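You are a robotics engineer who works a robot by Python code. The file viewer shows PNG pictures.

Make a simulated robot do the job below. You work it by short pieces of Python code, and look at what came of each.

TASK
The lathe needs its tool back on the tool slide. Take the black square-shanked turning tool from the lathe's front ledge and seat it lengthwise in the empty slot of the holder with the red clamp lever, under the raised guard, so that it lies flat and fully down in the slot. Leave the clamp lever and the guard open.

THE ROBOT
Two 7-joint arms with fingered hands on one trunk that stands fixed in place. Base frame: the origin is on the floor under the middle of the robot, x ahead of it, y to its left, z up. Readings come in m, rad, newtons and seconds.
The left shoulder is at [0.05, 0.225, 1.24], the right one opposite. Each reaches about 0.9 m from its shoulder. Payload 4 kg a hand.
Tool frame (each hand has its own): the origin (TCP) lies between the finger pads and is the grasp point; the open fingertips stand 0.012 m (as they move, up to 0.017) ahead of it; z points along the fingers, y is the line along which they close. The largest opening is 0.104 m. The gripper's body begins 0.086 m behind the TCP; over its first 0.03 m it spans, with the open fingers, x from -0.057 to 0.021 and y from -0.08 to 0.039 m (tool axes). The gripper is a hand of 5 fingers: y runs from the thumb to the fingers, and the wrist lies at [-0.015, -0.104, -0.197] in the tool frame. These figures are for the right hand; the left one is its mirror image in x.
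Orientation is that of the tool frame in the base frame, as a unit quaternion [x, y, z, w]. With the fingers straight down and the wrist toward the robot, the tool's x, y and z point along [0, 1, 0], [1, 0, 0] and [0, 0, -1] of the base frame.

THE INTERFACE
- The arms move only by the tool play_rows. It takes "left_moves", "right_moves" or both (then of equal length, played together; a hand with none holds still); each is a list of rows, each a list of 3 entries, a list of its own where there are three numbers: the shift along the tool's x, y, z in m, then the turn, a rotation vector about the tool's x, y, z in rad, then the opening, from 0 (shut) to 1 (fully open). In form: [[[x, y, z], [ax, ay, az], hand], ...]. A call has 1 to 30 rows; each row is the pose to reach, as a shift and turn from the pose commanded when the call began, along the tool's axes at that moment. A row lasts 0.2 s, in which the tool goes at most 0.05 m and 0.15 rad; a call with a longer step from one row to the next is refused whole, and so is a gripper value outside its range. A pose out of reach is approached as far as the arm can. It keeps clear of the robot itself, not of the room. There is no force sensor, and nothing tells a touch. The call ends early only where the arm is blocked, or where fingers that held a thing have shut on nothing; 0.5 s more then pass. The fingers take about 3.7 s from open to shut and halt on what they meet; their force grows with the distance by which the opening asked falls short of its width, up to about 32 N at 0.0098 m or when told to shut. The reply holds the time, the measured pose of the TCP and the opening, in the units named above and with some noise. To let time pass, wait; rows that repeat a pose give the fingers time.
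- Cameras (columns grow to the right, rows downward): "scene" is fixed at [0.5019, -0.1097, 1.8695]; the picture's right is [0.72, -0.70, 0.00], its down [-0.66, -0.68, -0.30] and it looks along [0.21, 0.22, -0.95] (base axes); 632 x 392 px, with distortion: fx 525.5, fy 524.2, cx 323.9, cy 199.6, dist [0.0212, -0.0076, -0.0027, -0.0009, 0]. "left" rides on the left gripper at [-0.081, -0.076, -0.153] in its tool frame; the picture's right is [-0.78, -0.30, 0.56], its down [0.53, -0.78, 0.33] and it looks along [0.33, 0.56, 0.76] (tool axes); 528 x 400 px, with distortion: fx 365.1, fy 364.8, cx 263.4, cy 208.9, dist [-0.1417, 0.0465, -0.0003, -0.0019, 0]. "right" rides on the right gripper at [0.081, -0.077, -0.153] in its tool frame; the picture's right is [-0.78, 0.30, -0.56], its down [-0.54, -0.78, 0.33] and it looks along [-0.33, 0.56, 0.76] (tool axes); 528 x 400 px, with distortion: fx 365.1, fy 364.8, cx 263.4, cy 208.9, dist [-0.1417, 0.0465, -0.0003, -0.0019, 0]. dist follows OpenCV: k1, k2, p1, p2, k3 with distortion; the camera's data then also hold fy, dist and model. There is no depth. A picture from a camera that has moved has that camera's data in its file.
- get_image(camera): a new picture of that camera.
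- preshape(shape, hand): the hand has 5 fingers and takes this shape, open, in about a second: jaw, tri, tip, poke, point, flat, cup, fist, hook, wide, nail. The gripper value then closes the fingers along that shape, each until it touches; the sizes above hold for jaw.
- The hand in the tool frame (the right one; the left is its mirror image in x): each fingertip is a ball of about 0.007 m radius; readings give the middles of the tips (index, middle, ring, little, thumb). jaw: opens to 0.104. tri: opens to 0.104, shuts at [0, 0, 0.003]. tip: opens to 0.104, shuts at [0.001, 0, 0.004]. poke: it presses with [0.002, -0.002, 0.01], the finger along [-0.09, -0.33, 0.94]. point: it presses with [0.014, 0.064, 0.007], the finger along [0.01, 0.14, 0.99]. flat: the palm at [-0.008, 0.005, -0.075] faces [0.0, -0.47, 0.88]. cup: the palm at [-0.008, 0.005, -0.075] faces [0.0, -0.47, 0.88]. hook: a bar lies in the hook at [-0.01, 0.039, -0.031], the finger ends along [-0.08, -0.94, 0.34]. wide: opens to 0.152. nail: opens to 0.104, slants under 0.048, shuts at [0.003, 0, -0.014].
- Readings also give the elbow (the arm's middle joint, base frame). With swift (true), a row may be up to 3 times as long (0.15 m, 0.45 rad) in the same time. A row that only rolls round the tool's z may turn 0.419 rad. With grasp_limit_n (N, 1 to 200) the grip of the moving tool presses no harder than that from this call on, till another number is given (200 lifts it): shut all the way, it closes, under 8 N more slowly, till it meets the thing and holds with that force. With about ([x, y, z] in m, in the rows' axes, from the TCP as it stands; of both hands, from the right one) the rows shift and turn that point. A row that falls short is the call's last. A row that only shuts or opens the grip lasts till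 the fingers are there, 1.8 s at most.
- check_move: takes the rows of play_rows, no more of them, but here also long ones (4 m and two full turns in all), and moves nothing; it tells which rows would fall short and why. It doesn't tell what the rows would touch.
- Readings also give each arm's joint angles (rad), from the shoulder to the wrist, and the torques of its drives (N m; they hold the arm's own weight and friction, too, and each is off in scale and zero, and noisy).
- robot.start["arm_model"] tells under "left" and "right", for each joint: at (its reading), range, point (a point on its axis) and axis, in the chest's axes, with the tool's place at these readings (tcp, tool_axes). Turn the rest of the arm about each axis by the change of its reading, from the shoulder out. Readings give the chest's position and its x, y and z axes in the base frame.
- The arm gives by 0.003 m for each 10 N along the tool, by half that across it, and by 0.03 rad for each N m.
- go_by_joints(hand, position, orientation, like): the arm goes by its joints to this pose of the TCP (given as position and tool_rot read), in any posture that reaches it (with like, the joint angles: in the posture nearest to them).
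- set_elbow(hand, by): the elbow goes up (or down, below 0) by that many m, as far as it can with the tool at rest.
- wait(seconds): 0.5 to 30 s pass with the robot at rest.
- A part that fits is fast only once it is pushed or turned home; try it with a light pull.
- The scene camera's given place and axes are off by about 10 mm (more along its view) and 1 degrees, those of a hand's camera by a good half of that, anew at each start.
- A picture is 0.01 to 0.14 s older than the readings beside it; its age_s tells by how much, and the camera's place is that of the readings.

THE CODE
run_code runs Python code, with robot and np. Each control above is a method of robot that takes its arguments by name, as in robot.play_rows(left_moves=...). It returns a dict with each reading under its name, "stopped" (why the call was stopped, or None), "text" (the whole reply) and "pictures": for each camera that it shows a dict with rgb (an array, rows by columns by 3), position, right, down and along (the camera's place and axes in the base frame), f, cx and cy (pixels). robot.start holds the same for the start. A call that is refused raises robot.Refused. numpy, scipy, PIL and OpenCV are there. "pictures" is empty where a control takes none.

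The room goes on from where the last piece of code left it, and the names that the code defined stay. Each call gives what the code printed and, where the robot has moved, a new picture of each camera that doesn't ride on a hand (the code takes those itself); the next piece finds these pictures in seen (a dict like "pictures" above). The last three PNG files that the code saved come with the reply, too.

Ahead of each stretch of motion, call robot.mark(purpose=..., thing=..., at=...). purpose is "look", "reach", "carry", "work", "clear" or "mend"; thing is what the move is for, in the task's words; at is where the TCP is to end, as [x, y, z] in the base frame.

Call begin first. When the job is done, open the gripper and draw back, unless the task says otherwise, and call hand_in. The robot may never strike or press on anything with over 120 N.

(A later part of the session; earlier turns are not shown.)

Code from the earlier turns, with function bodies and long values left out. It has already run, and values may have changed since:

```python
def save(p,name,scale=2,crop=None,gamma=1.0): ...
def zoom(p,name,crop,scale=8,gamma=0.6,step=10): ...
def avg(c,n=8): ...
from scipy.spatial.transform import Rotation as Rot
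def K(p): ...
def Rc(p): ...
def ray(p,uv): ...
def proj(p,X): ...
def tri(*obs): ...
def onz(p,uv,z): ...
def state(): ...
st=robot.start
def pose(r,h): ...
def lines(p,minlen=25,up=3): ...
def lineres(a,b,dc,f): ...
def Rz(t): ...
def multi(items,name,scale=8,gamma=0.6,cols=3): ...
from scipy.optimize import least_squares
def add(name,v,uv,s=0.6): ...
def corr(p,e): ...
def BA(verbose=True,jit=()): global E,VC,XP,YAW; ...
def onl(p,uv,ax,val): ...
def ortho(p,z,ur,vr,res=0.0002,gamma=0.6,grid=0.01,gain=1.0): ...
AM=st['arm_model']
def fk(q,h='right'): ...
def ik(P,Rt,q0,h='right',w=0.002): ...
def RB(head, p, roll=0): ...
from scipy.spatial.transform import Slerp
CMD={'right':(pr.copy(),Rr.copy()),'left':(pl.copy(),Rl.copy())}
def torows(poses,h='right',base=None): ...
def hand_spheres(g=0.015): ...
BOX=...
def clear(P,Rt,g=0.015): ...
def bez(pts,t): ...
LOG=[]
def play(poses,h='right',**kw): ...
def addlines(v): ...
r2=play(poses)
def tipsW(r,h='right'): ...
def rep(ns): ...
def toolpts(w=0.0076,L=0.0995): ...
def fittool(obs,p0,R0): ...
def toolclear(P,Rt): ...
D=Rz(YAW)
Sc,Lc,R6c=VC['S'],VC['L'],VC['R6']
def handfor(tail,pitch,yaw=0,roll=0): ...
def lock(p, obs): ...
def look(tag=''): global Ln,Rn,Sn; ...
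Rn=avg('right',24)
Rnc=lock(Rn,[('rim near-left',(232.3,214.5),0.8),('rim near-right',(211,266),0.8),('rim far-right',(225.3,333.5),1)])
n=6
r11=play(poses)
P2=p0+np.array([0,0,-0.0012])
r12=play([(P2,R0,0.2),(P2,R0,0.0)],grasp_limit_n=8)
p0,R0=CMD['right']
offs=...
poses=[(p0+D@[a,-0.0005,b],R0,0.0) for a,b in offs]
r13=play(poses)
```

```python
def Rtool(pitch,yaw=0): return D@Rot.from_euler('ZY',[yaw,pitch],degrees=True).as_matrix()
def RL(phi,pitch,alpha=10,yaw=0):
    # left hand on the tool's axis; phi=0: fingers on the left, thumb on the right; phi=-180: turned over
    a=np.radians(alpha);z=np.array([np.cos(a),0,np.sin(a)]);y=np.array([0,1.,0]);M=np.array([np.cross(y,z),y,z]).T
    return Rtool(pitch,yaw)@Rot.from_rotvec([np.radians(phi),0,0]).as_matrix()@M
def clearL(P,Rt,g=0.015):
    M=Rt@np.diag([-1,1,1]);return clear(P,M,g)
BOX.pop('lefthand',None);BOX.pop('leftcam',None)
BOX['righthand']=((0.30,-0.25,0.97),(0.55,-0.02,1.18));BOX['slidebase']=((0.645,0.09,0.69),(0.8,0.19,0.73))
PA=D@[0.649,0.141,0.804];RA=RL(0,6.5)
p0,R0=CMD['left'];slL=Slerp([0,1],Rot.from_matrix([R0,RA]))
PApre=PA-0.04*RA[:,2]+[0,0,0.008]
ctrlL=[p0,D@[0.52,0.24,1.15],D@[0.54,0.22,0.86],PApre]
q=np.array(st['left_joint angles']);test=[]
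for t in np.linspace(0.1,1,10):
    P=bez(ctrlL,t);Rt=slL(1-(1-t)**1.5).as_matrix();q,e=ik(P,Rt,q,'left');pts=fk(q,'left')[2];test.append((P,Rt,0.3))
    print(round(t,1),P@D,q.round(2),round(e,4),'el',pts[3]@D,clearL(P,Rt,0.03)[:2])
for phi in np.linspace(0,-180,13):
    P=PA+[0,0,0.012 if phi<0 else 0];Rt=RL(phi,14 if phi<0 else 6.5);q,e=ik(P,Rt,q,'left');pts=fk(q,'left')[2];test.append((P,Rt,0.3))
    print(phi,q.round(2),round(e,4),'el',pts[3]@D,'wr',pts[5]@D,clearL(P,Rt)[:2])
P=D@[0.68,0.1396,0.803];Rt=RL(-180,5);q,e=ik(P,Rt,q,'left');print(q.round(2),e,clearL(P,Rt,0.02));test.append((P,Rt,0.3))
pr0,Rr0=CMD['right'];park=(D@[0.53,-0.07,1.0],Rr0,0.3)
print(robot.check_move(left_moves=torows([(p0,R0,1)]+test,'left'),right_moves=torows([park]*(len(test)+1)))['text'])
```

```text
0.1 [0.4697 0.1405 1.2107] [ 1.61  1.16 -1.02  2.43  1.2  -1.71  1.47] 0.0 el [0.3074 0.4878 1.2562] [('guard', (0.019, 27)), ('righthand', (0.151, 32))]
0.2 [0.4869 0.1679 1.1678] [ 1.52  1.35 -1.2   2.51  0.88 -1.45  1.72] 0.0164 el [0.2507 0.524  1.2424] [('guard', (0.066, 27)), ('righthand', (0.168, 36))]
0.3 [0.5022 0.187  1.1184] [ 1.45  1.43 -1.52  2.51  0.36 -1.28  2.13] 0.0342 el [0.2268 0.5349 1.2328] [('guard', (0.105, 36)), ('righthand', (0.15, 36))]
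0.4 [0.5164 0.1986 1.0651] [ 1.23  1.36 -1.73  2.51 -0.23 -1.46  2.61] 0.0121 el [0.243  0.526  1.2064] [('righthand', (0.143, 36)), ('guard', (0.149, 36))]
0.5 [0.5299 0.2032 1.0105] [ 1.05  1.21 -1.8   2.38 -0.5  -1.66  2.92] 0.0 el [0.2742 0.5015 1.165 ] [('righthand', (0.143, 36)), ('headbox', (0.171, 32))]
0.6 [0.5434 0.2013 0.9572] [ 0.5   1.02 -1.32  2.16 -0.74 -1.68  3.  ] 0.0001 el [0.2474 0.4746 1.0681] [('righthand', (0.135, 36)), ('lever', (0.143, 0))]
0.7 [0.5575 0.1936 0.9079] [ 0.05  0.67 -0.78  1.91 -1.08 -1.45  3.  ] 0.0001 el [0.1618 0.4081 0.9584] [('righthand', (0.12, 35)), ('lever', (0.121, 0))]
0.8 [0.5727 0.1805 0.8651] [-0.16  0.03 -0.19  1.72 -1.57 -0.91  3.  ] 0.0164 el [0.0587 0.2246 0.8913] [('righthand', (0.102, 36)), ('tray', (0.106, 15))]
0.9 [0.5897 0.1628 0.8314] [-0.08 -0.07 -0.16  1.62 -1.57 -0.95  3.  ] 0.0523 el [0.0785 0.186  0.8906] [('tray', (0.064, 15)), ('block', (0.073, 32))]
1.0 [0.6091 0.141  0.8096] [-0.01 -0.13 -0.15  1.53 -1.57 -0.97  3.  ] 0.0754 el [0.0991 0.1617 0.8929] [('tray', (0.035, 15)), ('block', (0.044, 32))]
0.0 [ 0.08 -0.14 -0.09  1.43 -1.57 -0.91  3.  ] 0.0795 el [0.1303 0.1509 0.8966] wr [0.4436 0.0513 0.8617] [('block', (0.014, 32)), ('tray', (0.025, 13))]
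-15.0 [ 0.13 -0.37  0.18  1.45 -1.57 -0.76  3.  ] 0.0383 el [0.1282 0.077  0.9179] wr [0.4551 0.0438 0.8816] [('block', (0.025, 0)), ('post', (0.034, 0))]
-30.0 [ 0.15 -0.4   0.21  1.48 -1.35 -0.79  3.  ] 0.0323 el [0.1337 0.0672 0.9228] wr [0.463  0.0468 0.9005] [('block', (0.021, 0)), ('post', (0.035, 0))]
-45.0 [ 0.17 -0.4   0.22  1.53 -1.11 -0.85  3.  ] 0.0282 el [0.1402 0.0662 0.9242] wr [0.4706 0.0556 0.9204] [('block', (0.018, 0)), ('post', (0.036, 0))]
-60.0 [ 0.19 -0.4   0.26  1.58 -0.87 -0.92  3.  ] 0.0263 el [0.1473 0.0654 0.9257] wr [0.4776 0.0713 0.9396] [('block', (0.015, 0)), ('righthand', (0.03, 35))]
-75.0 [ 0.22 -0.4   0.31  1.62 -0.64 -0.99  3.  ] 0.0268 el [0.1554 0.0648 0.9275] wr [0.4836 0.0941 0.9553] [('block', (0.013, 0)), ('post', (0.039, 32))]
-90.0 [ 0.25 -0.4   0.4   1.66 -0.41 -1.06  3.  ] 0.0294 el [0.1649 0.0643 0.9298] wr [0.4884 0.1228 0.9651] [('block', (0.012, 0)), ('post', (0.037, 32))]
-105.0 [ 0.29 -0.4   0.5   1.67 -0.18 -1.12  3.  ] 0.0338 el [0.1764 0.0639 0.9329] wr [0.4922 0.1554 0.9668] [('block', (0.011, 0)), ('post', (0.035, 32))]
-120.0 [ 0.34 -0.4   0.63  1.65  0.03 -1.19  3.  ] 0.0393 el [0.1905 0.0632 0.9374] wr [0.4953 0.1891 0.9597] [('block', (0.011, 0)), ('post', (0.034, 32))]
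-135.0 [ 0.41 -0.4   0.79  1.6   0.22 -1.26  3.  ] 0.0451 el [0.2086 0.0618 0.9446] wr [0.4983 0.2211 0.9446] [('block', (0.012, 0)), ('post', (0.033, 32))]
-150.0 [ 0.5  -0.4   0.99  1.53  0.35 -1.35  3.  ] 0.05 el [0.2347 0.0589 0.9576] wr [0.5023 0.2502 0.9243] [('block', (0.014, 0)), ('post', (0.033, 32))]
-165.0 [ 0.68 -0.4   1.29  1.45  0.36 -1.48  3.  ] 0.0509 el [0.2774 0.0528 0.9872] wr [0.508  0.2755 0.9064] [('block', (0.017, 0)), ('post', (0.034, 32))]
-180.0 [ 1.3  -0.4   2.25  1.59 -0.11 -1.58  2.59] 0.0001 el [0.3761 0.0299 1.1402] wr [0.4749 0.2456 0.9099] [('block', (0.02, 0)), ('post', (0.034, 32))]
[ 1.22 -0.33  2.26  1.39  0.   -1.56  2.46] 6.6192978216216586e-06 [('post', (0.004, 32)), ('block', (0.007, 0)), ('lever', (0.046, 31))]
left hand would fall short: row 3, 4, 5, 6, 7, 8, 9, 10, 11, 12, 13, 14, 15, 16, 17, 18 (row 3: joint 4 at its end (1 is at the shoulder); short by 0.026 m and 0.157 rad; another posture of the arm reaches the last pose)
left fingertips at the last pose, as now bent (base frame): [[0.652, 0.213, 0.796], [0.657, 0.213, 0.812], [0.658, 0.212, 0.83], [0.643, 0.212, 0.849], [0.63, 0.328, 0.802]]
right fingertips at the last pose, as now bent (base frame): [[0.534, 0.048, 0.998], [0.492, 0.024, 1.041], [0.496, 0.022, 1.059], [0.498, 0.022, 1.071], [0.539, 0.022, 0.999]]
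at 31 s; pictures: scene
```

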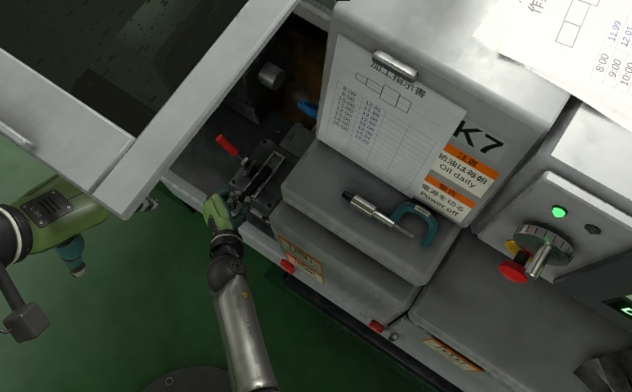

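```python
rgL=np.array(AM['left']['range'])
def ikfree(P,Rt,q0,h='left',w=0.002,el=None):
    def f(q):
        p,Rm,pts,_=fk(q,h);r=np.r_[p-P,0.3*Rot.from_matrix(Rt.T@Rm).as_rotvec(),w*(q-q0)]
        if el is not None: r=np.r_[r,0.02*(pts[3]-el)]
        return r
    s=least_squares(f,q0);return s.x,np.linalg.norm(s.fun[:6])
for el in ([0.17,0.2,0.9],[0.2,0.35,0.93],[0.3,0.42,1.05]):
    el=D@el;q=np.array([0.2,0.3,-0.6,1.3,-1.2,-1.5,4.0]);print('elbow wish',el@D)
    for phi in np.linspace(0,-180,7):
        P=PA+[0,0,0.012 if phi<0 else 0];Rt=RL(phi,14 if phi<0 else 6.5);q,e=ikfree(P,Rt,q,el=el);print(phi,q.round(2),round(e,4),fk(q,'left')[2][3]@D)
    P=D@[0.68,0.1396,0.803];Rt=RL(-180,5);q,e=ikfree(P,Rt,q,el=el);print('final',q.round(2))
```

```text
elbow wish [0.17 0.2  0.9 ]
0.0 [ 0.27  0.09 -0.54  1.03 -1.49 -1.31  3.55] 0.0 [0.2046 0.2113 0.9077]
-30.0 [ 0.21  0.02 -0.36  1.35 -1.09 -1.24  3.4 ] 0.0 [0.1821 0.1939 0.9014]
-60.0 [ 0.21 -0.   -0.25  1.51 -0.73 -1.24  3.51] 0.0 [0.1809 0.1871 0.9014]
-90.0 [ 0.2  -0.   -0.11  1.63 -0.33 -1.23  3.62] 0.0 [0.179  0.1904 0.9007]
-120.0 [ 0.17 -0.    0.06  1.69  0.09 -1.17  3.73] 0.0 [0.1719 0.1951 0.8988]
-150.0 [ 0.14 -0.02  0.23  1.67  0.53 -1.06  3.79] 0.0 [0.1606 0.1959 0.8963]
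-180.0 [ 0.12 -0.05  0.37  1.59  0.99 -0.96  3.79] 0.0 [0.1493 0.1901 0.8946]
final [ 0.17 -0.03  0.37  1.39  1.23 -0.83  3.45]
elbow wish [0.2  0.35 0.93]
0.0 [ 0.39  0.23 -0.89  1.03 -1.18 -1.49  3.6 ] 0.0001 [0.2439 0.2454 0.9255]
-30.0 [ 0.38  0.28 -0.79  1.35 -0.74 -1.5   3.61] 0.0 [0.2454 0.2662 0.9292]
-60.0 [ 0.37  0.32 -0.69  1.51 -0.4  -1.45  3.84] 0.0 [0.246  0.281  0.9325]
-90.0 [ 0.33  0.38 -0.55  1.63 -0.07 -1.31  4.06] 0.0 [0.237  0.3049 0.9345]
-120.0 [ 0.25  0.44 -0.39  1.69  0.27 -1.08  4.24] 0.0 [0.2157 0.3298 0.9339]
-150.0 [ 0.15  0.47 -0.25  1.67  0.64 -0.77  4.33] 0.0 [0.1878 0.3481 0.9316]
-180.0 [ 0.07  0.47 -0.19  1.59  1.22 -0.45  4.17] 0.0 [0.1638 0.3559 0.9287]
final [ 0.13  0.4  -0.18  1.39  1.69 -0.38  3.54]
elbow wish [0.3  0.42 1.05]
0.0 [ 0.56  0.31 -1.29  1.03 -0.83 -1.66  3.7 ] 0.0001 [0.292  0.2632 0.9562]
-30.0 [ 0.68  0.44 -1.33  1.35 -0.32 -1.68  3.9 ] 0.0001 [0.3223 0.2997 0.9901]
-60.0 [ 0.72  0.54 -1.28  1.51 -0.01 -1.54  4.24] 0.0 [0.3304 0.3294 1.0109]
-90.0 [ 0.71  0.66 -1.19  1.63  0.22 -1.28  4.54] 0.0 [0.322  0.3705 1.028 ]
-120.0 [ 0.65  0.8  -1.1   1.69  0.38 -0.91  4.82] 0.0 [0.2993 0.4121 1.0403]
-150.0 [ 0.54  0.89 -1.02  1.67  0.44 -0.47  5.14] 0.0 [0.2706 0.4412 1.0442]
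-180.0 [ 0.31  0.84 -0.77  1.59  0.47 -0.06  5.35] 0.0001 [0.2276 0.4401 1.0114]
final [ 0.34  0.74 -0.79  1.39  0.59  0.14  5.09]
at 31 s; pictures: none, as the robot has not moved
```

```python
AL=5
PB=D@[0.646,0.141,0.805];RBl=RL(-180,6.5,AL)
p0,R0=CMD['left'];slL=Slerp([0,1],Rot.from_matrix([R0,RBl]))
print(Rot.from_matrix(R0.T@RBl).magnitude())
PBpre=PB-0.035*RBl[:,2]
ctrlL=[p0,D@[0.50,0.12,1.12],D@[0.53,0.141,0.84],PBpre]
q=np.array(st['left_joint angles']);test=[]
for t in np.linspace(0.1,1,10):
    P=bez(ctrlL,t);Rt=slL(t).as_matrix();q,e=ik(P,Rt,q,'left');pts=fk(q,'left')[2];test.append((P,Rt,0.3))
    print(round(t,1),P@D,q.round(2),round(e,4),'el',pts[3]@D,clearL(P,Rt,0.04)[:2])
for phi in np.linspace(-180,0,13):
    P=PB+[0,0,0.012 if phi>-180 else 0];Rt=RL(phi,14 if phi>-180 else 6.5,AL);q,e=ik(P,Rt,q,'left');pts=fk(q,'left')[2];test.append((P,Rt,0.3))
    print(phi,q.round(2),round(e,4),'el',pts[3]@D,'wr',pts[5]@D,clearL(P,Rt)[:2])
P=D@[0.678,0.1396,0.802];Rt=RL(0,4.5,AL);q,e=ik(P,Rt,q,'left');print(q.round(2),e,clearL(P,Rt,0.02));test.append((P,Rt,0.3))
print(robot.check_move(left_moves=torows([(p0,R0,1)]+test,'left'),right_moves=torows([park]*(len(test)+1)))['text'])
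```

```text
1.9037686478771723
0.1 [0.4646 0.1092 1.2029] [ 1.67  0.96 -1.1   2.34  1.24 -1.81  1.15] 0.0 el [0.3569 0.4395 1.2712] [('guard', (0.018, 19)), ('righthand', (0.107, 1))]
0.2 [0.4782 0.1142 1.1544] [ 1.57  1.02 -1.21  2.43  1.   -1.69  1.04] 0.0 el [0.3452 0.4543 1.2475] [('guard', (0.05, 33)), ('righthand', (0.089, 36))]
0.3 [0.4916 0.1192 1.1015] [ 1.45  1.08 -1.34  2.49  0.7  -1.55  0.94] 0.0 el [0.3304 0.4682 1.2221] [('righthand', (0.05, 36)), ('guard', (0.093, 33))]
0.4 [0.505  0.124  1.0465] [ 1.31  1.12 -1.49  2.49  0.35 -1.39  0.86] 0.0 el [0.3146 0.4791 1.1973] [('righthand', (0.065, 36)), ('headbox', (0.086, 1))]
0.5 [0.519  0.1286 0.9921] [ 1.18  1.14 -1.62  2.42  0.01 -1.23  0.82] 0.0 el [0.3016 0.4852 1.1757] [('headbox', (0.075, 1)), ('righthand', (0.087, 36))]
0.6 [0.5339 0.1326 0.9405] [ 1.07  1.13 -1.72  2.3  -0.31 -1.08  0.83] 0.0 el [0.2947 0.4853 1.1569] [('headbox', (0.07, 1)), ('righthand', (0.087, 2))]
0.7 [0.5502 0.136  0.8942] [ 0.99  1.1  -1.78  2.14 -0.59 -0.96  0.88] 0.0 el [0.2938 0.4802 1.1395] [('headbox', (0.067, 1)), ('righthand', (0.102, 2))]
0.8 [0.5683 0.1387 0.8558] [ 0.94  1.06 -1.82  1.96 -0.86 -0.86  0.95] 0.0 el [0.2973 0.4711 1.1239] [('headbox', (0.063, 1)), ('block', (0.098, 0))]
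0.9 [0.5887 0.1404 0.8275] [ 0.92  1.   -1.86  1.78 -1.12 -0.8   1.06] 0.0 el [0.3047 0.4593 1.1121] [('headbox', (0.061, 1)), ('block', (0.067, 0))]
1.0 [0.6117 0.141  0.812 ] [ 0.94  0.95 -1.91  1.62 -1.36 -0.76  1.17] 0.0 el [0.316  0.4463 1.1066] [('block', (0.041, 0)), ('headbox', (0.062, 1))]
-180.0 [ 0.97  0.89 -1.91  1.49 -1.4  -0.73  1.28] 0.0 el [0.329  0.4304 1.1021] wr [0.4557 0.2455 0.859 ] [('block', (0.011, 0)), ('post', (0.037, 32))]
-165.0 [ 1.23  0.92 -2.11  1.63 -0.97 -0.5   0.87] 0.0 el [0.3503 0.4333 1.155 ] wr [0.4707 0.2337 0.9206] [('block', (0.019, 0)), ('post', (0.036, 32))]
-150.0 [ 1.46  0.82 -2.38  1.67 -0.62 -0.52  0.54] 0.0 el [0.3824 0.404  1.1969] wr [0.476  0.2155 0.9419] [('block', (0.016, 0)), ('post', (0.036, 32))]
-135.0 [ 1.6   0.68 -2.57  1.7  -0.3  -0.56  0.23] 0.0 el [0.4085 0.3635 1.2316] wr [0.48   0.1922 0.958 ] [('block', (0.015, 0)), ('post', (0.036, 32))]
-120.0 [ 1.63  0.61 -2.57  1.71  0.06 -0.61 -0.23] 0.0 el [0.4178 0.3427 1.2392] wr [0.4824 0.1655 0.9676] [('block', (0.014, 0)), ('post', (0.036, 32))]
-105.0 [ 1.63  0.54 -2.57  1.7   0.34 -0.72 -0.6 ] 0.0 el [0.4271 0.317  1.2419] wr [0.483  0.1371 0.9703] [('block', (0.013, 0)), ('post', (0.038, 32))]
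-90.0 [ 1.62  0.45 -2.57  1.67  0.52 -0.86 -0.87] 0.0 el [0.4348 0.2888 1.239 ] wr [0.4819 0.1089 0.9657] [('block', (0.014, 0)), ('post', (0.039, 32))]
-75.0 [ 1.59  0.37 -2.57  1.62  0.64 -1.01 -1.1 ] 0.0 el [0.4398 0.261  1.2299] wr [0.479  0.083  0.9541] [('block', (0.015, 0)), ('post', (0.042, 32))]
-60.0 [ 1.55  0.3  -2.57  1.57  0.7  -1.17 -1.3 ] 0.0 el [0.4417 0.2362 1.2149] wr [0.4746 0.061  0.9365] [('block', (0.017, 0)), ('righthand', (0.038, 35))]
-45.0 [ 1.49  0.24 -2.57  1.5   0.72 -1.33 -1.49] 0.0 el [0.4406 0.2164 1.1949] wr [0.469  0.0444 0.9139] [('block', (0.019, 0)), ('righthand', (0.036, 35))]
-30.0 [ 1.42  0.2  -2.57  1.43  0.69 -1.48 -1.68] 0.0 el [0.4367 0.2025 1.1715] wr [0.4625 0.0345 0.888 ] [('block', (0.023, 0)), ('post', (0.037, 0))]
-15.0 [ 1.35  0.17 -2.57  1.36  0.62 -1.62 -1.87] 0.0 el [0.4305 0.1949 1.1469] wr [0.4556 0.0318 0.8604] [('block', (0.026, 0)), ('post', (0.036, 0))]
0.0 [ 1.28  0.17 -2.57  1.29  0.51 -1.74 -2.08] 0.0 el [0.4229 0.1934 1.123 ] wr [0.4488 0.0365 0.8331] [('block', (0.026, 32)), ('post', (0.036, 0))]
[ 1.13  0.1  -2.57  0.95  0.43 -1.69 -2.04] 1.5083278396846467e-05 [('block', (-0.005, 11)), ('post', (0.005, 0)), ('slidebase', (0.015, 15))]
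left hand would fall short: row 19, 20, 21, 22, 23, 24, 25 (row 19: the arm would meet the robot's body; short by 0.0 m and 0.244 rad; another posture of the arm reaches the last pose)
left fingertips at the last pose, as now bent (base frame): [[0.629, 0.326, 0.808], [0.63, 0.328, 0.791], [0.626, 0.328, 0.774], [0.608, 0.321, 0.758], [0.651, 0.211, 0.802]]
right fingertips at the last pose, as now bent (base frame): [[0.534, 0.048, 0.998], [0.492, 0.024, 1.041], [0.496, 0.022, 1.059], [0.498, 0.022, 1.071], [0.539, 0.022, 0.999]]
at 31 s; pictures: scene
```

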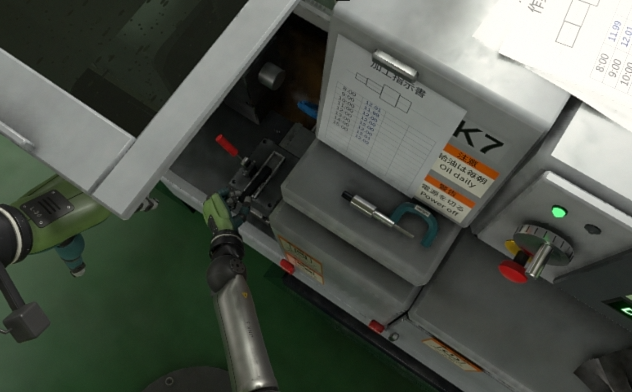

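```python
def intool(p,r,uv,ax,val,h='right'):
    hp,hR=pose(r,h);o,d=ray(p,uv);o=hR.T@(o-hp);d=hR.T@d;return o+d*(val-o[ax])/d[ax]
print('mid DIP',intool(VC['R2'],r2,(311,250),0,-0.003),'mid PIP',intool(VC['R2'],r2,(326,205),0,-0.002))
print('ring PIP',intool(Sc,r2,(476.5,304),0,-0.036),'little PIP',intool(Sc,r2,(488,303),0,-0.052))
for pk in ([0.53,-0.13,1.0],[0.52,-0.17,1.0],[0.5,-0.22,1.05]):
    park=(D@pk,RB(8,53),0.3)
    print(pk,robot.check_move(left_moves=torows([(p0,R0,1)]+test,'left'),right_moves=torows([park]*(len(test)+1)))['text'].split('\n')[0])
hp,hR=pose(r13,'right');Rnc=lock(Rn,[('rim near-left',(238.5,247),0.8),('rim near-right',(220.5,295),0.8),('hole near-left',(237.5,206),0.8)])
tp,tR=fittool([(Rnc,'tbl',(242,238.5),1.2),(Rnc,'ttl',(269.5,247),1),(Rnc,'ttr',(260.5,271.5),1),(Rnc,'tbr',(233.5,262.3),1),(Rnc,'htr',(240,324.5),1),(Sc,'htl',(265.3,164.5),1),(Lc,'htl',(315,213.5),1),(Lc,'htr',(320.8,209),1),(Sc,'ttr',(241.5,202.5),1)],D@[0.637,0.141,0.81],Rtool(10))
print('bottom at wall',[(tp+tR@[s,0,-0.0076])@D for s in (0.025,0.03,0.0995)])
```

```text
mid DIP [-0.003   0.0036 -0.0324] mid PIP [-0.002   0.0288 -0.0367]
ring PIP [-0.036   0.0256 -0.0326] little PIP [-0.052   0.0151 -0.0449]
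[0.53, -0.13, 1.0] left hand would fall short: row 19, 20, 21, 22, 23, 24, 25 (row 19: the arm would meet the robot's body; short by 0.0 m and 0.244 rad; another posture of the arm reaches the last pose)
[0.52, -0.17, 1.0] left hand would fall short: row 19, 20, 21, 22, 23, 24, 25 (row 19: the arm would meet the robot's body; short by 0.0 m and 0.244 rad; another posture of the arm reaches the last pose)
[0.5, -0.22, 1.05] left hand would fall short: row 19, 20, 21, 22, 23, 24, 25 (row 19: the arm would meet the robot's body; short by 0.0 m and 0.244 rad; another posture of the arm reaches the last pose)
lock [ 0.8  0.2 -0.2 -0.6 -0.6 -0.   0.6  0.2  0.   0.4 -0.9  0.3] slot appears shifted by [ 0.0005 -0.0013 -0.    ]
tail [0.6367 0.1402 0.8078] head [0.7352 0.14   0.7938] yaw,pitch(down),roll [-0.1496  8.114  -1.135 ] res [-0.  -0.8 -0.  -0.2  0.9  0.5 -0.8  0.  -0.2  0.5 -0.4  0.3 -0.7  0.4 -0.3 -0.   1.  -0.3]
bottom at wall [array([0.6603, 0.14  , 0.7968]), array([0.6653, 0.14  , 0.7961]), array([0.7341, 0.1398, 0.7862])]
at 31 s; pictures: scene
```

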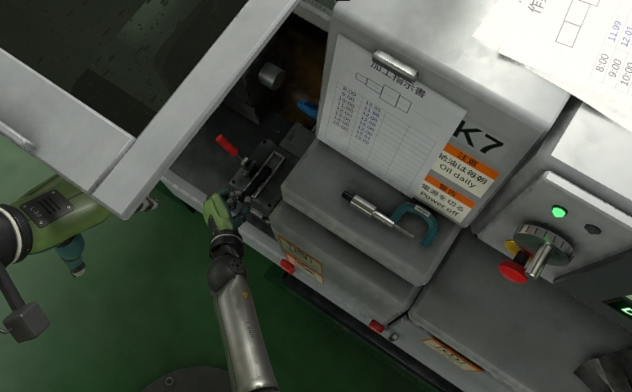

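```python
p0,R0=CMD['right'];P1=p0+np.array([0,0,-0.0025])
Ppark=D@[0.53,-0.10,1.0];Rpark=RB(6,53)
robot.mark(purpose='mend',thing='black turning tool',at=P1.tolist())
play([(p0+(P1-p0)*0.5,R0,0.0),(P1,R0,0.0),(P1,R0,0.3)])
robot.mark(purpose='clear',thing='black turning tool',at=Ppark.tolist())
ctrl=[P1,P1+D@[-0.06,0,0.04],D@[0.51,0.10,0.95],Ppark];sl=Slerp([0,1],Rot.from_matrix([R0,Rpark]));n=15;poses=[]
for i in range(1,n+1):
    s=i/n;t=0.2*s+0.8*(3*s*s-2*s**3);poses.append((bez(ctrl,t),sl(t*t).as_matrix(),0.3))
BOX.pop('righthand');print(min(clear(P,Rt,0.024)[0][1][0] for P,Rt,g in poses[2:]))
assert LOG[-1]['right_opening']>0.024
r14=play(poses)
look();save(Rn,'a.png',2,gamma=0.6)
```

```text
t 33.0 tcp lathe [0.6477 0.1401 0.8136] err [0.0001 0.0004 0.0001] rot err [0.0022 0.0004 0.0044] open 0.03
q [0.935, -0.171, -1.536, 0.876, 0.265, -0.25, -0.4] tau [17.05, -6.51, 4.99, 3.29, 0.05, 0.87, -0.03] elbow [ 0.2917 -0.2065  1.037 ]
tips [[0.0001, 0.0228, 0.0041], [-0.0087, -0.0038, -0.0476], [-0.0248, -0.0074, -0.0563], [-0.0369, -0.0072, -0.063], [0.0002, -0.0241, 0.0027]]
0.044
t 36.5 tcp lathe [ 0.5291 -0.0992  1.0004] err [-0.0009  0.0008  0.0004] rot err [ 0.0028 -0.0051  0.0035] open 0.03
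q [1.271, 0.742, -1.552, 1.997, 0.885, -0.464, -0.681] tau [16.04, 1.21, 7.2, 0.92, 0.12, 1.04, -0.08] elbow [ 0.2182 -0.4989  1.1624]
tips [[0.0001, 0.0228, 0.0041], [-0.0091, -0.0042, -0.0466], [-0.0244, -0.0066, -0.055], [-0.036, -0.008, -0.062], [0.0002, -0.0241, 0.0027]]
ages 0.041 0.091 0.034
at 36 s; pictures: scene, b.png, c.png, a.png
```

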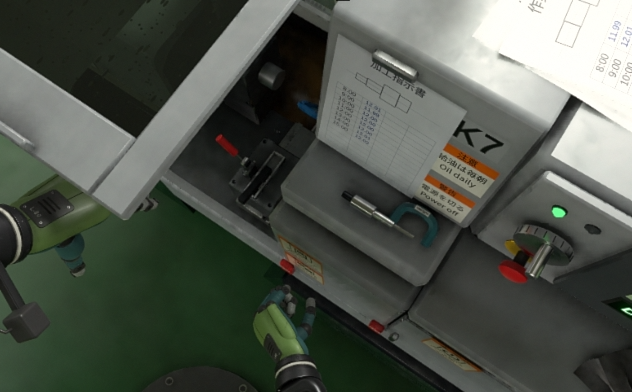

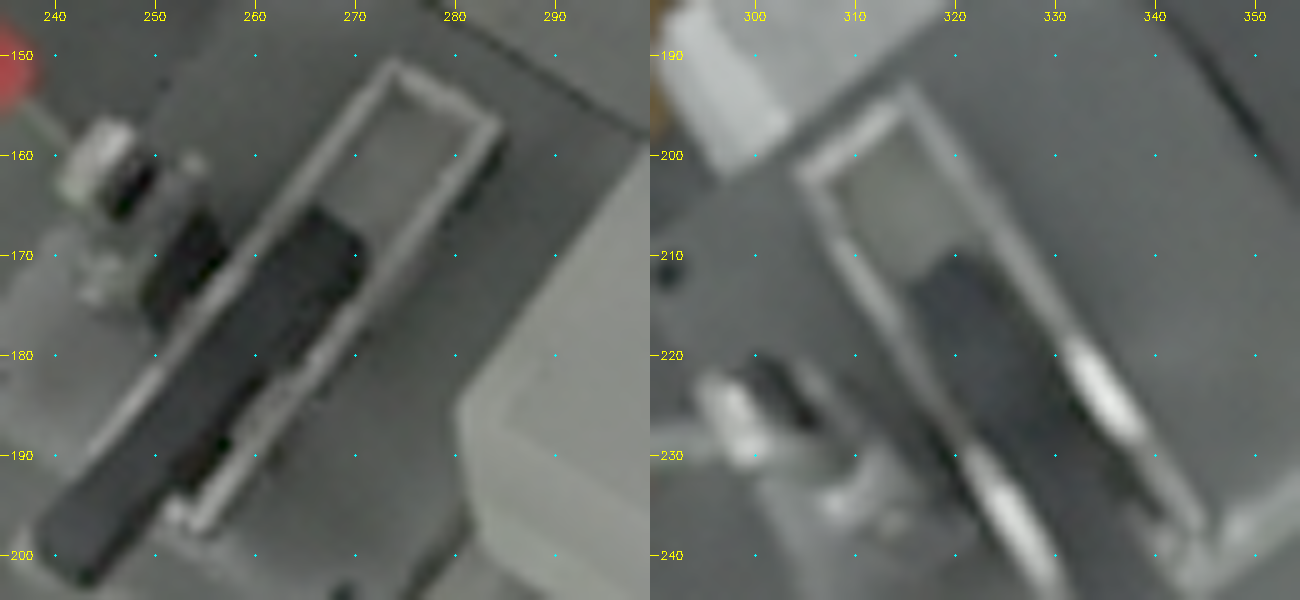

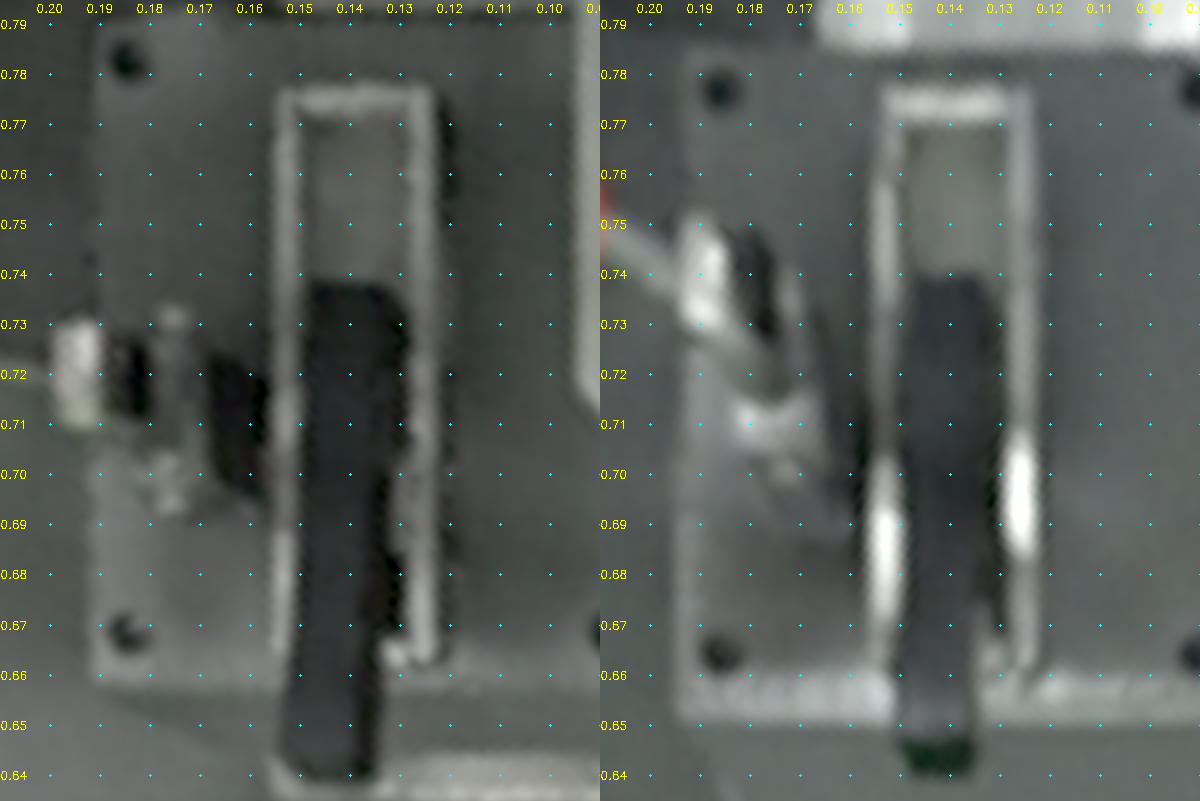

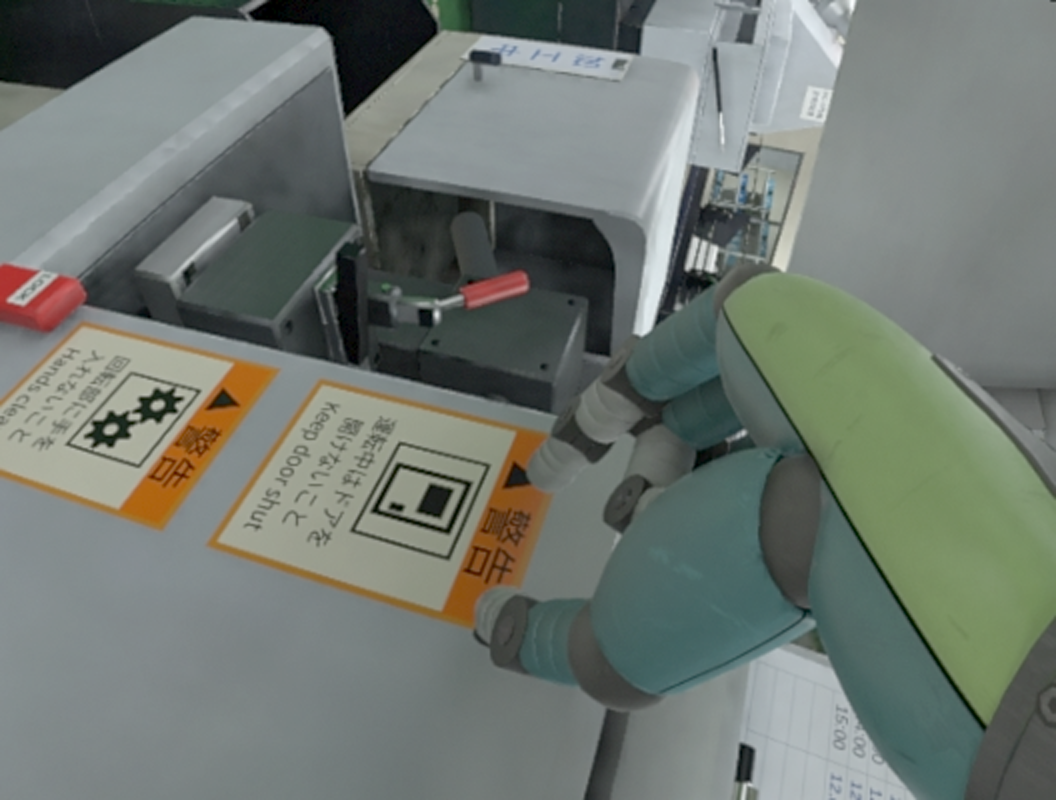

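```python
AL=7
BOX['righthand']=((0.30,-0.3,0.98),(0.55,-0.05,1.18))
pinB=np.array([0.6484,0.1402,0.8037]);RBl=RL(-180,7,AL);PB=D@pinB-0.0035*RBl[:,2]
p0,R0=CMD['left'];slL=Slerp([0,1],Rot.from_matrix([R0,RBl]))
PBpre=PB-0.028*RBl[:,2]
ctrlL=[p0,D@[0.47,0.125,1.12],D@[0.53,0.141,0.84],PBpre]
n=22;poses=[]
for i in range(1,n+1):
    s=i/n;t=0.2*s+0.8*(3*s*s-2*s**3);tr=np.clip(0.4*s+0.6*(3*s*s-2*s**3),0,1)
    poses.append((bez(ctrlL,t),slL(tr).as_matrix(),max(0.3,1-s*0.8)))
print(min((clearL(P,Rt,0.05*g+0.008)[0][1][0],clearL(P,Rt)[0][0]) for P,Rt,g in poses[1:]),max(np.linalg.norm(a[0]-b[0]) for a,b in zip(poses[:-1],poses[1:])))
test=poses[1::2]+[(PB,RBl,0.3)]+[(PB+[0,0,0.012],RL(phi,14,AL),0.3) for phi in np.linspace(-165,0,12)]+[(D@[0.678,0.1396,0.802],RL(0,4.5,AL),0.3)]
c=robot.check_move(left_moves=torows(test,'left'));print(c['text'])
if c['text'].startswith('every row'):
    robot.mark(purpose='mend',thing='black turning tool',at=PB.tolist())
    robot.preshape(shape='tip',hand='left')
    r15=play(poses,'left',grasp_limit_n=10)
    print(tipsW(r15,'left')[[0,4]]@D)
    Rn=avg('right',6);Sn=avg('scene',6);Ln=avg('left',6)
    save(Ln,'a.png',2,gamma=0.6);multi([(Sn,(200,160,290,240)),(Rn,(130,85,220,185))],'b.png',8,gamma=0.5,cols=2)
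```

```text
(-0.001, 'guard') 0.03607094489613007
left hand would fall short: row 4, 5, 6, 19, 20, 21, 22, 23, 24, 25 (row 4: joint 4 at its end (1 is at the shoulder); short by 0.031 m and 0.105 rad; another posture of the arm reaches the last pose)
left fingertips at the last pose, as now bent (base frame): [[0.629, 0.326, 0.808], [0.63, 0.328, 0.791], [0.627, 0.328, 0.774], [0.609, 0.321, 0.758], [0.651, 0.211, 0.802]]
at 36 s; pictures: scene
```

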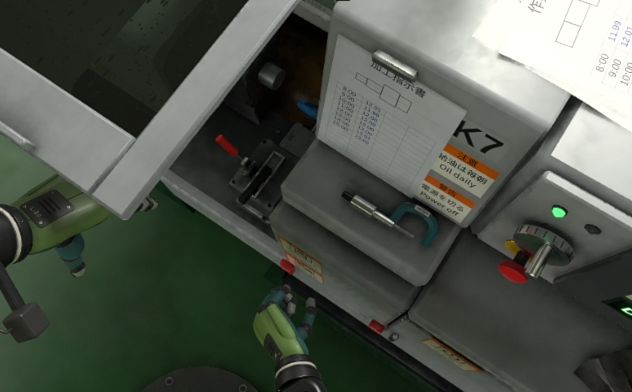

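```python
def approach(ctrlL,n=22):
    poses=[]
    for i in range(1,n+1):
        s=i/n;t=0.2*s+0.8*(3*s*s-2*s**3)
        poses.append((bez(ctrlL,t),slL(t).as_matrix(),max(0.3,1-s*0.8)))
    return poses
poses=approach([p0,D@[0.52,0.12,1.12],D@[0.54,0.141,0.84],PBpre])
print([clearL(P,Rt,0.05*g+0.008)[0] for P,Rt,g in poses[:14]])
for lift,pt in ((0.012,14),(0.012,7),(0.012,25)):
    test=poses[1::2]+[(PB,RBl,0.3)]+[(PB+[0,0,lift],RL(phi,pt,AL),0.3) for phi in np.linspace(-165,0,12)]+[(D@[0.678,0.1396,0.802],RL(0,4.5,AL),0.3)]
    c=robot.check_move(left_moves=torows(test,'left'));print(c['text'].split('\n')[0])
print({k:v for k,v in c.items() if k not in('text','pictures')})
```

```text
[('guard', (-0.006, 19)), ('guard', (-0.005, 19)), ('guard', (0.005, 19)), ('guard', (0.018, 18)), ('guard', (0.031, 33)), ('guard', (0.042, 33)), ('guard', (0.064, 33)), ('righthand', (0.082, 36)), ('headbox', (0.085, 1)), ('headbox', (0.072, 1)), ('headbox', (0.07, 1)), ('headbox', (0.069, 1)), ('headbox', (0.069, 1)), ('headbox', (0.069, 2))]
left hand would fall short: row 19, 20, 21, 22, 23, 24, 25 (row 19: the arm would meet the robot's body; short by 0.0 m and 0.297 rad; another posture of the arm reaches the last pose)
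left hand would fall short: row 19, 20, 21, 22, 23, 24, 25 (row 19: the arm would meet the robot's body; short by 0.0 m and 0.367 rad; another posture of the arm reaches the last pose)
left hand would fall short: row 19, 20, 21, 25 (row 19: the arm would meet the robot's body; short by 0.001 m and 0.209 rad; another posture of the arm reaches the last pose)
{'stopped': None, 'left hand would fall short': "row 19, 20, 21, 25 (row 19: the arm would meet the robot's body; short by 0.001 m and 0.209 rad; another posture of the arm reaches the last pose)", 'left fingertips at the last pose, as now bent (base frame)': [[0.629, 0.326, 0.808], [0.63, 0.328, 0.791], [0.627, 0.328, 0.774], [0.609, 0.321, 0.758], [0.651, 0.211, 0.802]]}
at 36 s; pictures: scene
```

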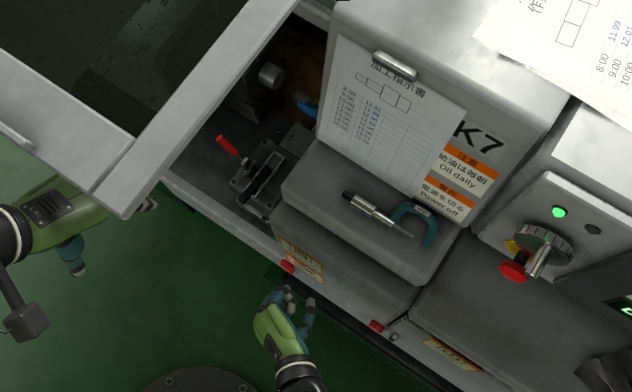

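```python
def camgap(q):
    p,Rm,pts,_=fk(q,'left');c=p+Rm@[-0.086,-0.085,-0.164];a,b=pts[3],pts[5];t=np.clip((c-a)@(b-a)/((b-a)@(b-a)),0,1);return round(float(np.linalg.norm(c-a-t*(b-a))),3)
for nm,q,phis in (('hi over',[0.97,0.89,-1.91,1.49,-1.4,-0.73,1.28],np.linspace(-180,0,13)),('hi under',[0.97,0.89,-1.91,1.49,-1.4,-0.73,1.28],np.linspace(-180,-360,13)),('low over',[0.07,0.47,-0.19,1.59,1.22,-0.45,-2.11],np.linspace(-180,0,13))):
    q=np.array(q);print(nm)
    for phi in phis:
        P=PB+[0,0,0.012];Rt=RL(phi,14,AL);q,e=ik(P,Rt,q,'left');print(phi,q.round(2),round(e,3),camgap(q),fk(q,'left')[2][3]@D,clearL(P,Rt)[:2])
for pt in (7,14):
    test=poses[1::2]+[(PB,RBl,0.3)]+[(PB+[0,0,0.012],RL(phi,pt,AL),0.3) for phi in np.linspace(-195,-360,12)]+[(D@[0.678,0.1396,0.802],RL(0,4.5,AL),0.3)]
    c=robot.check_move(left_moves=torows(test,'left'));print(c['text'].split('\n')[0])
```

```text
hi over
-180.0 [ 1.06  0.95 -1.92  1.59 -1.25 -0.54  1.25] 0.0 0.108 [0.3296 0.4437 1.1272] [('block', (0.022, 0)), ('post', (0.038, 32))]
-165.0 [ 1.26  0.92 -2.12  1.64 -0.91 -0.48  0.85] 0.0 0.108 [0.3529 0.4321 1.1599] [('block', (0.019, 0)), ('post', (0.038, 32))]
-150.0 [ 1.49  0.8  -2.41  1.68 -0.56 -0.52  0.53] 0.0 0.108 [0.387  0.3983 1.204 ] [('block', (0.016, 0)), ('post', (0.037, 32))]
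-135.0 [ 1.61  0.67 -2.57  1.7  -0.23 -0.55  0.2 ] 0.0 0.108 [0.4104 0.3597 1.2345] [('block', (0.015, 0)), ('post', (0.037, 32))]
-120.0 [ 1.63  0.6  -2.57  1.71  0.13 -0.62 -0.25] 0.0 0.108 [0.42   0.3372 1.2412] [('block', (0.014, 0)), ('post', (0.038, 32))]
-105.0 [ 1.63  0.51 -2.57  1.69  0.39 -0.74 -0.6 ] 0.0 0.108 [0.4292 0.3101 1.2429] [('block', (0.013, 0)), ('post', (0.039, 32))]
-90.0 [ 1.62  0.43 -2.57  1.66  0.56 -0.88 -0.86] 0.0 0.102 [0.4364 0.2811 1.2386] [('block', (0.014, 0)), ('post', (0.041, 32))]
-75.0 [ 1.58  0.35 -2.57  1.61  0.67 -1.04 -1.08] 0.0 0.092 [0.4407 0.2533 1.2279] [('block', (0.015, 0)), ('post', (0.043, 32))]
-60.0 [ 1.54  0.28 -2.57  1.55  0.72 -1.2  -1.28] 0.0 0.078 [0.4419 0.229  1.2113] [('block', (0.017, 0)), ('post', (0.041, 0))]
-45.0 [ 1.47  0.22 -2.57  1.48  0.73 -1.35 -1.47] 0.0 0.063 [0.4399 0.2102 1.1899] [('block', (0.02, 0)), ('post', (0.04, 0))]
-30.0 [ 1.4   0.18 -2.57  1.41  0.69 -1.5  -1.66] 0.0 0.052 [0.4353 0.1975 1.1655] [('block', (0.023, 0)), ('post', (0.039, 0))]
-15.0 [ 1.33  0.16 -2.57  1.33  0.61 -1.64 -1.85] 0.0 0.051 [0.4285 0.1913 1.1403] [('block', (0.026, 0)), ('post', (0.038, 0))]
0.0 [ 1.26  0.16 -2.57  1.26  0.5  -1.76 -2.06] 0.0 0.06 [0.4204 0.1911 1.1163] [('block', (0.026, 32)), ('post', (0.037, 0))]
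hi under
-180.0 [ 1.06  0.95 -1.92  1.59 -1.25 -0.54  1.25] 0.0 0.108 [0.3296 0.4437 1.1272] [('block', (0.022, 0)), ('post', (0.038, 32))]
-195.0 [ 0.99  0.93 -1.91  1.52 -1.42 -0.72  1.6 ] 0.0 0.108 [0.3265 0.4386 1.1115] [('block', (0.022, 32)), ('post', (0.04, 32))]
-210.0 [ 0.92  0.89 -1.88  1.45 -1.48 -0.91  1.84] 0.0 0.108 [0.3238 0.4293 1.0919] [('block', (0.02, 32)), ('post', (0.041, 32))]
-225.0 [ 0.84  0.83 -1.83  1.38 -1.48 -1.09  2.05] 0.0 0.108 [0.3202 0.4164 1.0696] [('block', (0.017, 32)), ('post', (0.042, 32))]
-240.0 [ 0.77  0.77 -1.78  1.31 -1.46 -1.24  2.23] 0.0 0.108 [0.3156 0.4005 1.0466] [('block', (0.016, 32)), ('post', (0.044, 32))]
-255.0 [ 0.7   0.7  -1.71  1.24 -1.41 -1.37  2.4 ] 0.0 0.108 [0.31   0.3825 1.0247] [('block', (0.015, 32)), ('post', (0.045, 32))]
-270.0 [ 0.65  0.63 -1.63  1.19 -1.35 -1.46  2.57] 0.0 0.108 [0.3038 0.3634 1.005 ] [('block', (0.014, 32)), ('post', (0.043, 0))]
-285.0 [ 0.61  0.57 -1.55  1.15 -1.28 -1.54  2.73] 0.0 0.108 [0.2975 0.3446 0.9886] [('block', (0.015, 32)), ('post', (0.041, 0))]
-300.0 [ 0.57  0.51 -1.47  1.13 -1.2  -1.59  2.89] 0.0 0.108 [0.2916 0.3272 0.9755] [('block', (0.016, 32)), ('post', (0.039, 0))]
-315.0 [ 0.47  0.44 -1.23  1.13 -1.23 -1.55  3.  ] 0.0 0.108 [0.2678 0.3106 0.9529] [('block', (0.018, 32)), ('post', (0.037, 0))]
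-330.0 [ 0.2   0.21 -0.59  1.21 -1.57 -1.24  3.  ] 0.01 0.108 [0.1868 0.2547 0.905 ] [('block', (0.02, 32)), ('post', (0.036, 0))]
-345.0 [ 0.13  0.04 -0.34  1.3  -1.57 -1.11  3.  ] 0.021 0.108 [0.1571 0.2073 0.8953] [('block', (0.023, 32)), ('post', (0.036, 0))]
-360.0 [ 0.1  -0.15 -0.1   1.38 -1.57 -0.96  3.  ] 0.027 0.108 [0.1352 0.1465 0.898 ] [('block', (0.026, 32)), ('post', (0.037, 0))]
low over
-180.0 [ 0.05  0.47 -0.19  1.59  1.3  -0.4  -2.22] 0.0 0.108 [0.1565 0.3574 0.9278] [('block', (0.022, 0)), ('post', (0.038, 32))]
-165.0 [ 0.07  0.45 -0.18  1.64  0.93 -0.57 -2.08] 0.0 0.108 [0.1632 0.3482 0.9251] [('block', (0.019, 0)), ('post', (0.038, 32))]
-150.0 [ 0.11  0.45 -0.22  1.68  0.67 -0.73 -2.04] 0.0 0.105 [0.1755 0.3442 0.9264] [('block', (0.016, 0)), ('post', (0.037, 32))]
-135.0 [ 0.16  0.45 -0.29  1.7   0.47 -0.89 -2.05] 0.0 0.101 [0.1909 0.3414 0.9297] [('block', (0.015, 0)), ('post', (0.037, 32))]
-120.0 [ 0.22  0.45 -0.38  1.71  0.29 -1.03 -2.08] 0.0 0.097 [0.2076 0.3374 0.9338] [('block', (0.014, 0)), ('post', (0.038, 32))]
-105.0 [ 0.28  0.45 -0.49  1.69  0.14 -1.17 -2.14] 0.0 0.092 [0.224  0.3317 0.9381] [('block', (0.013, 0)), ('post', (0.039, 32))]
-90.0 [ 0.34  0.44 -0.6   1.66 -0.   -1.29 -2.21] 0.0 0.089 [0.2392 0.3245 0.9423] [('block', (0.014, 0)), ('post', (0.041, 32))]
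-75.0 [ 0.39  0.43 -0.71  1.61 -0.14 -1.39 -2.29] 0.0 0.089 [0.2526 0.3167 0.9464] [('block', (0.015, 0)), ('post', (0.043, 32))]
-60.0 [ 0.43  0.42 -0.82  1.55 -0.27 -1.48 -2.39] 0.0 0.09 [0.2641 0.3092 0.9502] [('block', (0.017, 0)), ('post', (0.041, 0))]
-45.0 [ 0.47  0.41 -0.93  1.48 -0.38 -1.55 -2.48] 0.0 0.092 [0.2738 0.3025 0.9539] [('block', (0.02, 0)), ('post', (0.04, 0))]
-30.0 [ 0.51  0.4  -1.04  1.41 -0.5  -1.6  -2.59] 0.0 0.095 [0.2817 0.2973 0.9575] [('block', (0.023, 0)), ('post', (0.039, 0))]
-15.0 [ 0.54  0.4  -1.15  1.33 -0.6  -1.65 -2.7 ] 0.0 0.099 [0.2882 0.2941 0.9609] [('block', (0.026, 0)), ('post', (0.038, 0))]
0.0 [ 0.56  0.4  -1.25  1.26 -0.7  -1.68 -2.81] 0.0 0.102 [0.2936 0.2934 0.9646] [('block', (0.026, 32)), ('post', (0.037, 0))]
every row is in reach
every row is in reach
at 36 s; pictures: scene
```

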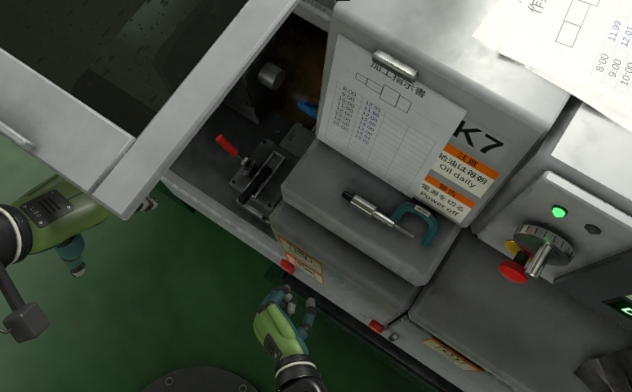

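```python
robot.mark(purpose='mend',thing='black turning tool',at=PB.tolist())
robot.preshape(shape='tip',hand='left')
r15=play(poses,'left',grasp_limit_n=10)
print(tipsW(r15,'left')[[0,4]]@D)
Rn=avg('right',6);Sn=avg('scene',6);Ln=avg('left',6)
save(Ln,'a.png',2,gamma=0.6);multi([(Sn,(200,160,290,240)),(Rn,(130,85,220,185))],'b.png',8,gamma=0.5,cols=2)
for sgn in (-1,1):
    test=[(PB,RBl,0.3)]+[(PB+[0,0,0.012],RL(-180+sgn*a,12,AL),0.3) for a in np.linspace(7.5,180,24)]+[(D@[0.678,0.1396,0.802],RL(0,4.5,AL),0.3)]
    c=robot.check_move(left_moves=torows(test,'left'));print(sgn,c['text'].split('\n')[0])
```

```text
t 42.5 tcp lathe [0.6154 0.1389 0.8093] err [-0.0024 -0.0013 -0.002 ] rot err [0.0014 0.0007 0.0006] open 0.0322
q [0.899, 0.96, -1.822, 1.613, -1.351, -0.675, 1.168] tau [13.29, 5.27, 5.87, 1.9, -0.09, -0.89, 0.13] elbow [0.3113 0.4491 1.0982]
tips [[-0.0011, 0.0219, 0.0046], [0.0091, -0.0041, -0.0473], [0.0257, -0.007, -0.0547], [0.0362, -0.008, -0.0609], [-0.0007, -0.0246, 0.0027]]
[[0.6196 0.117  0.8071]
 [0.6179 0.1635 0.808 ]]
-1 left hand would fall short: row 20, 21, 22, 23, 24, 25 (row 20: joint 7 at its end (1 is at the shoulder); short by 0.0 m and 0.122 rad; another posture of the arm reaches the last pose)
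1 every row is in reach
at 42 s; pictures: scene, a.png, b.png
```

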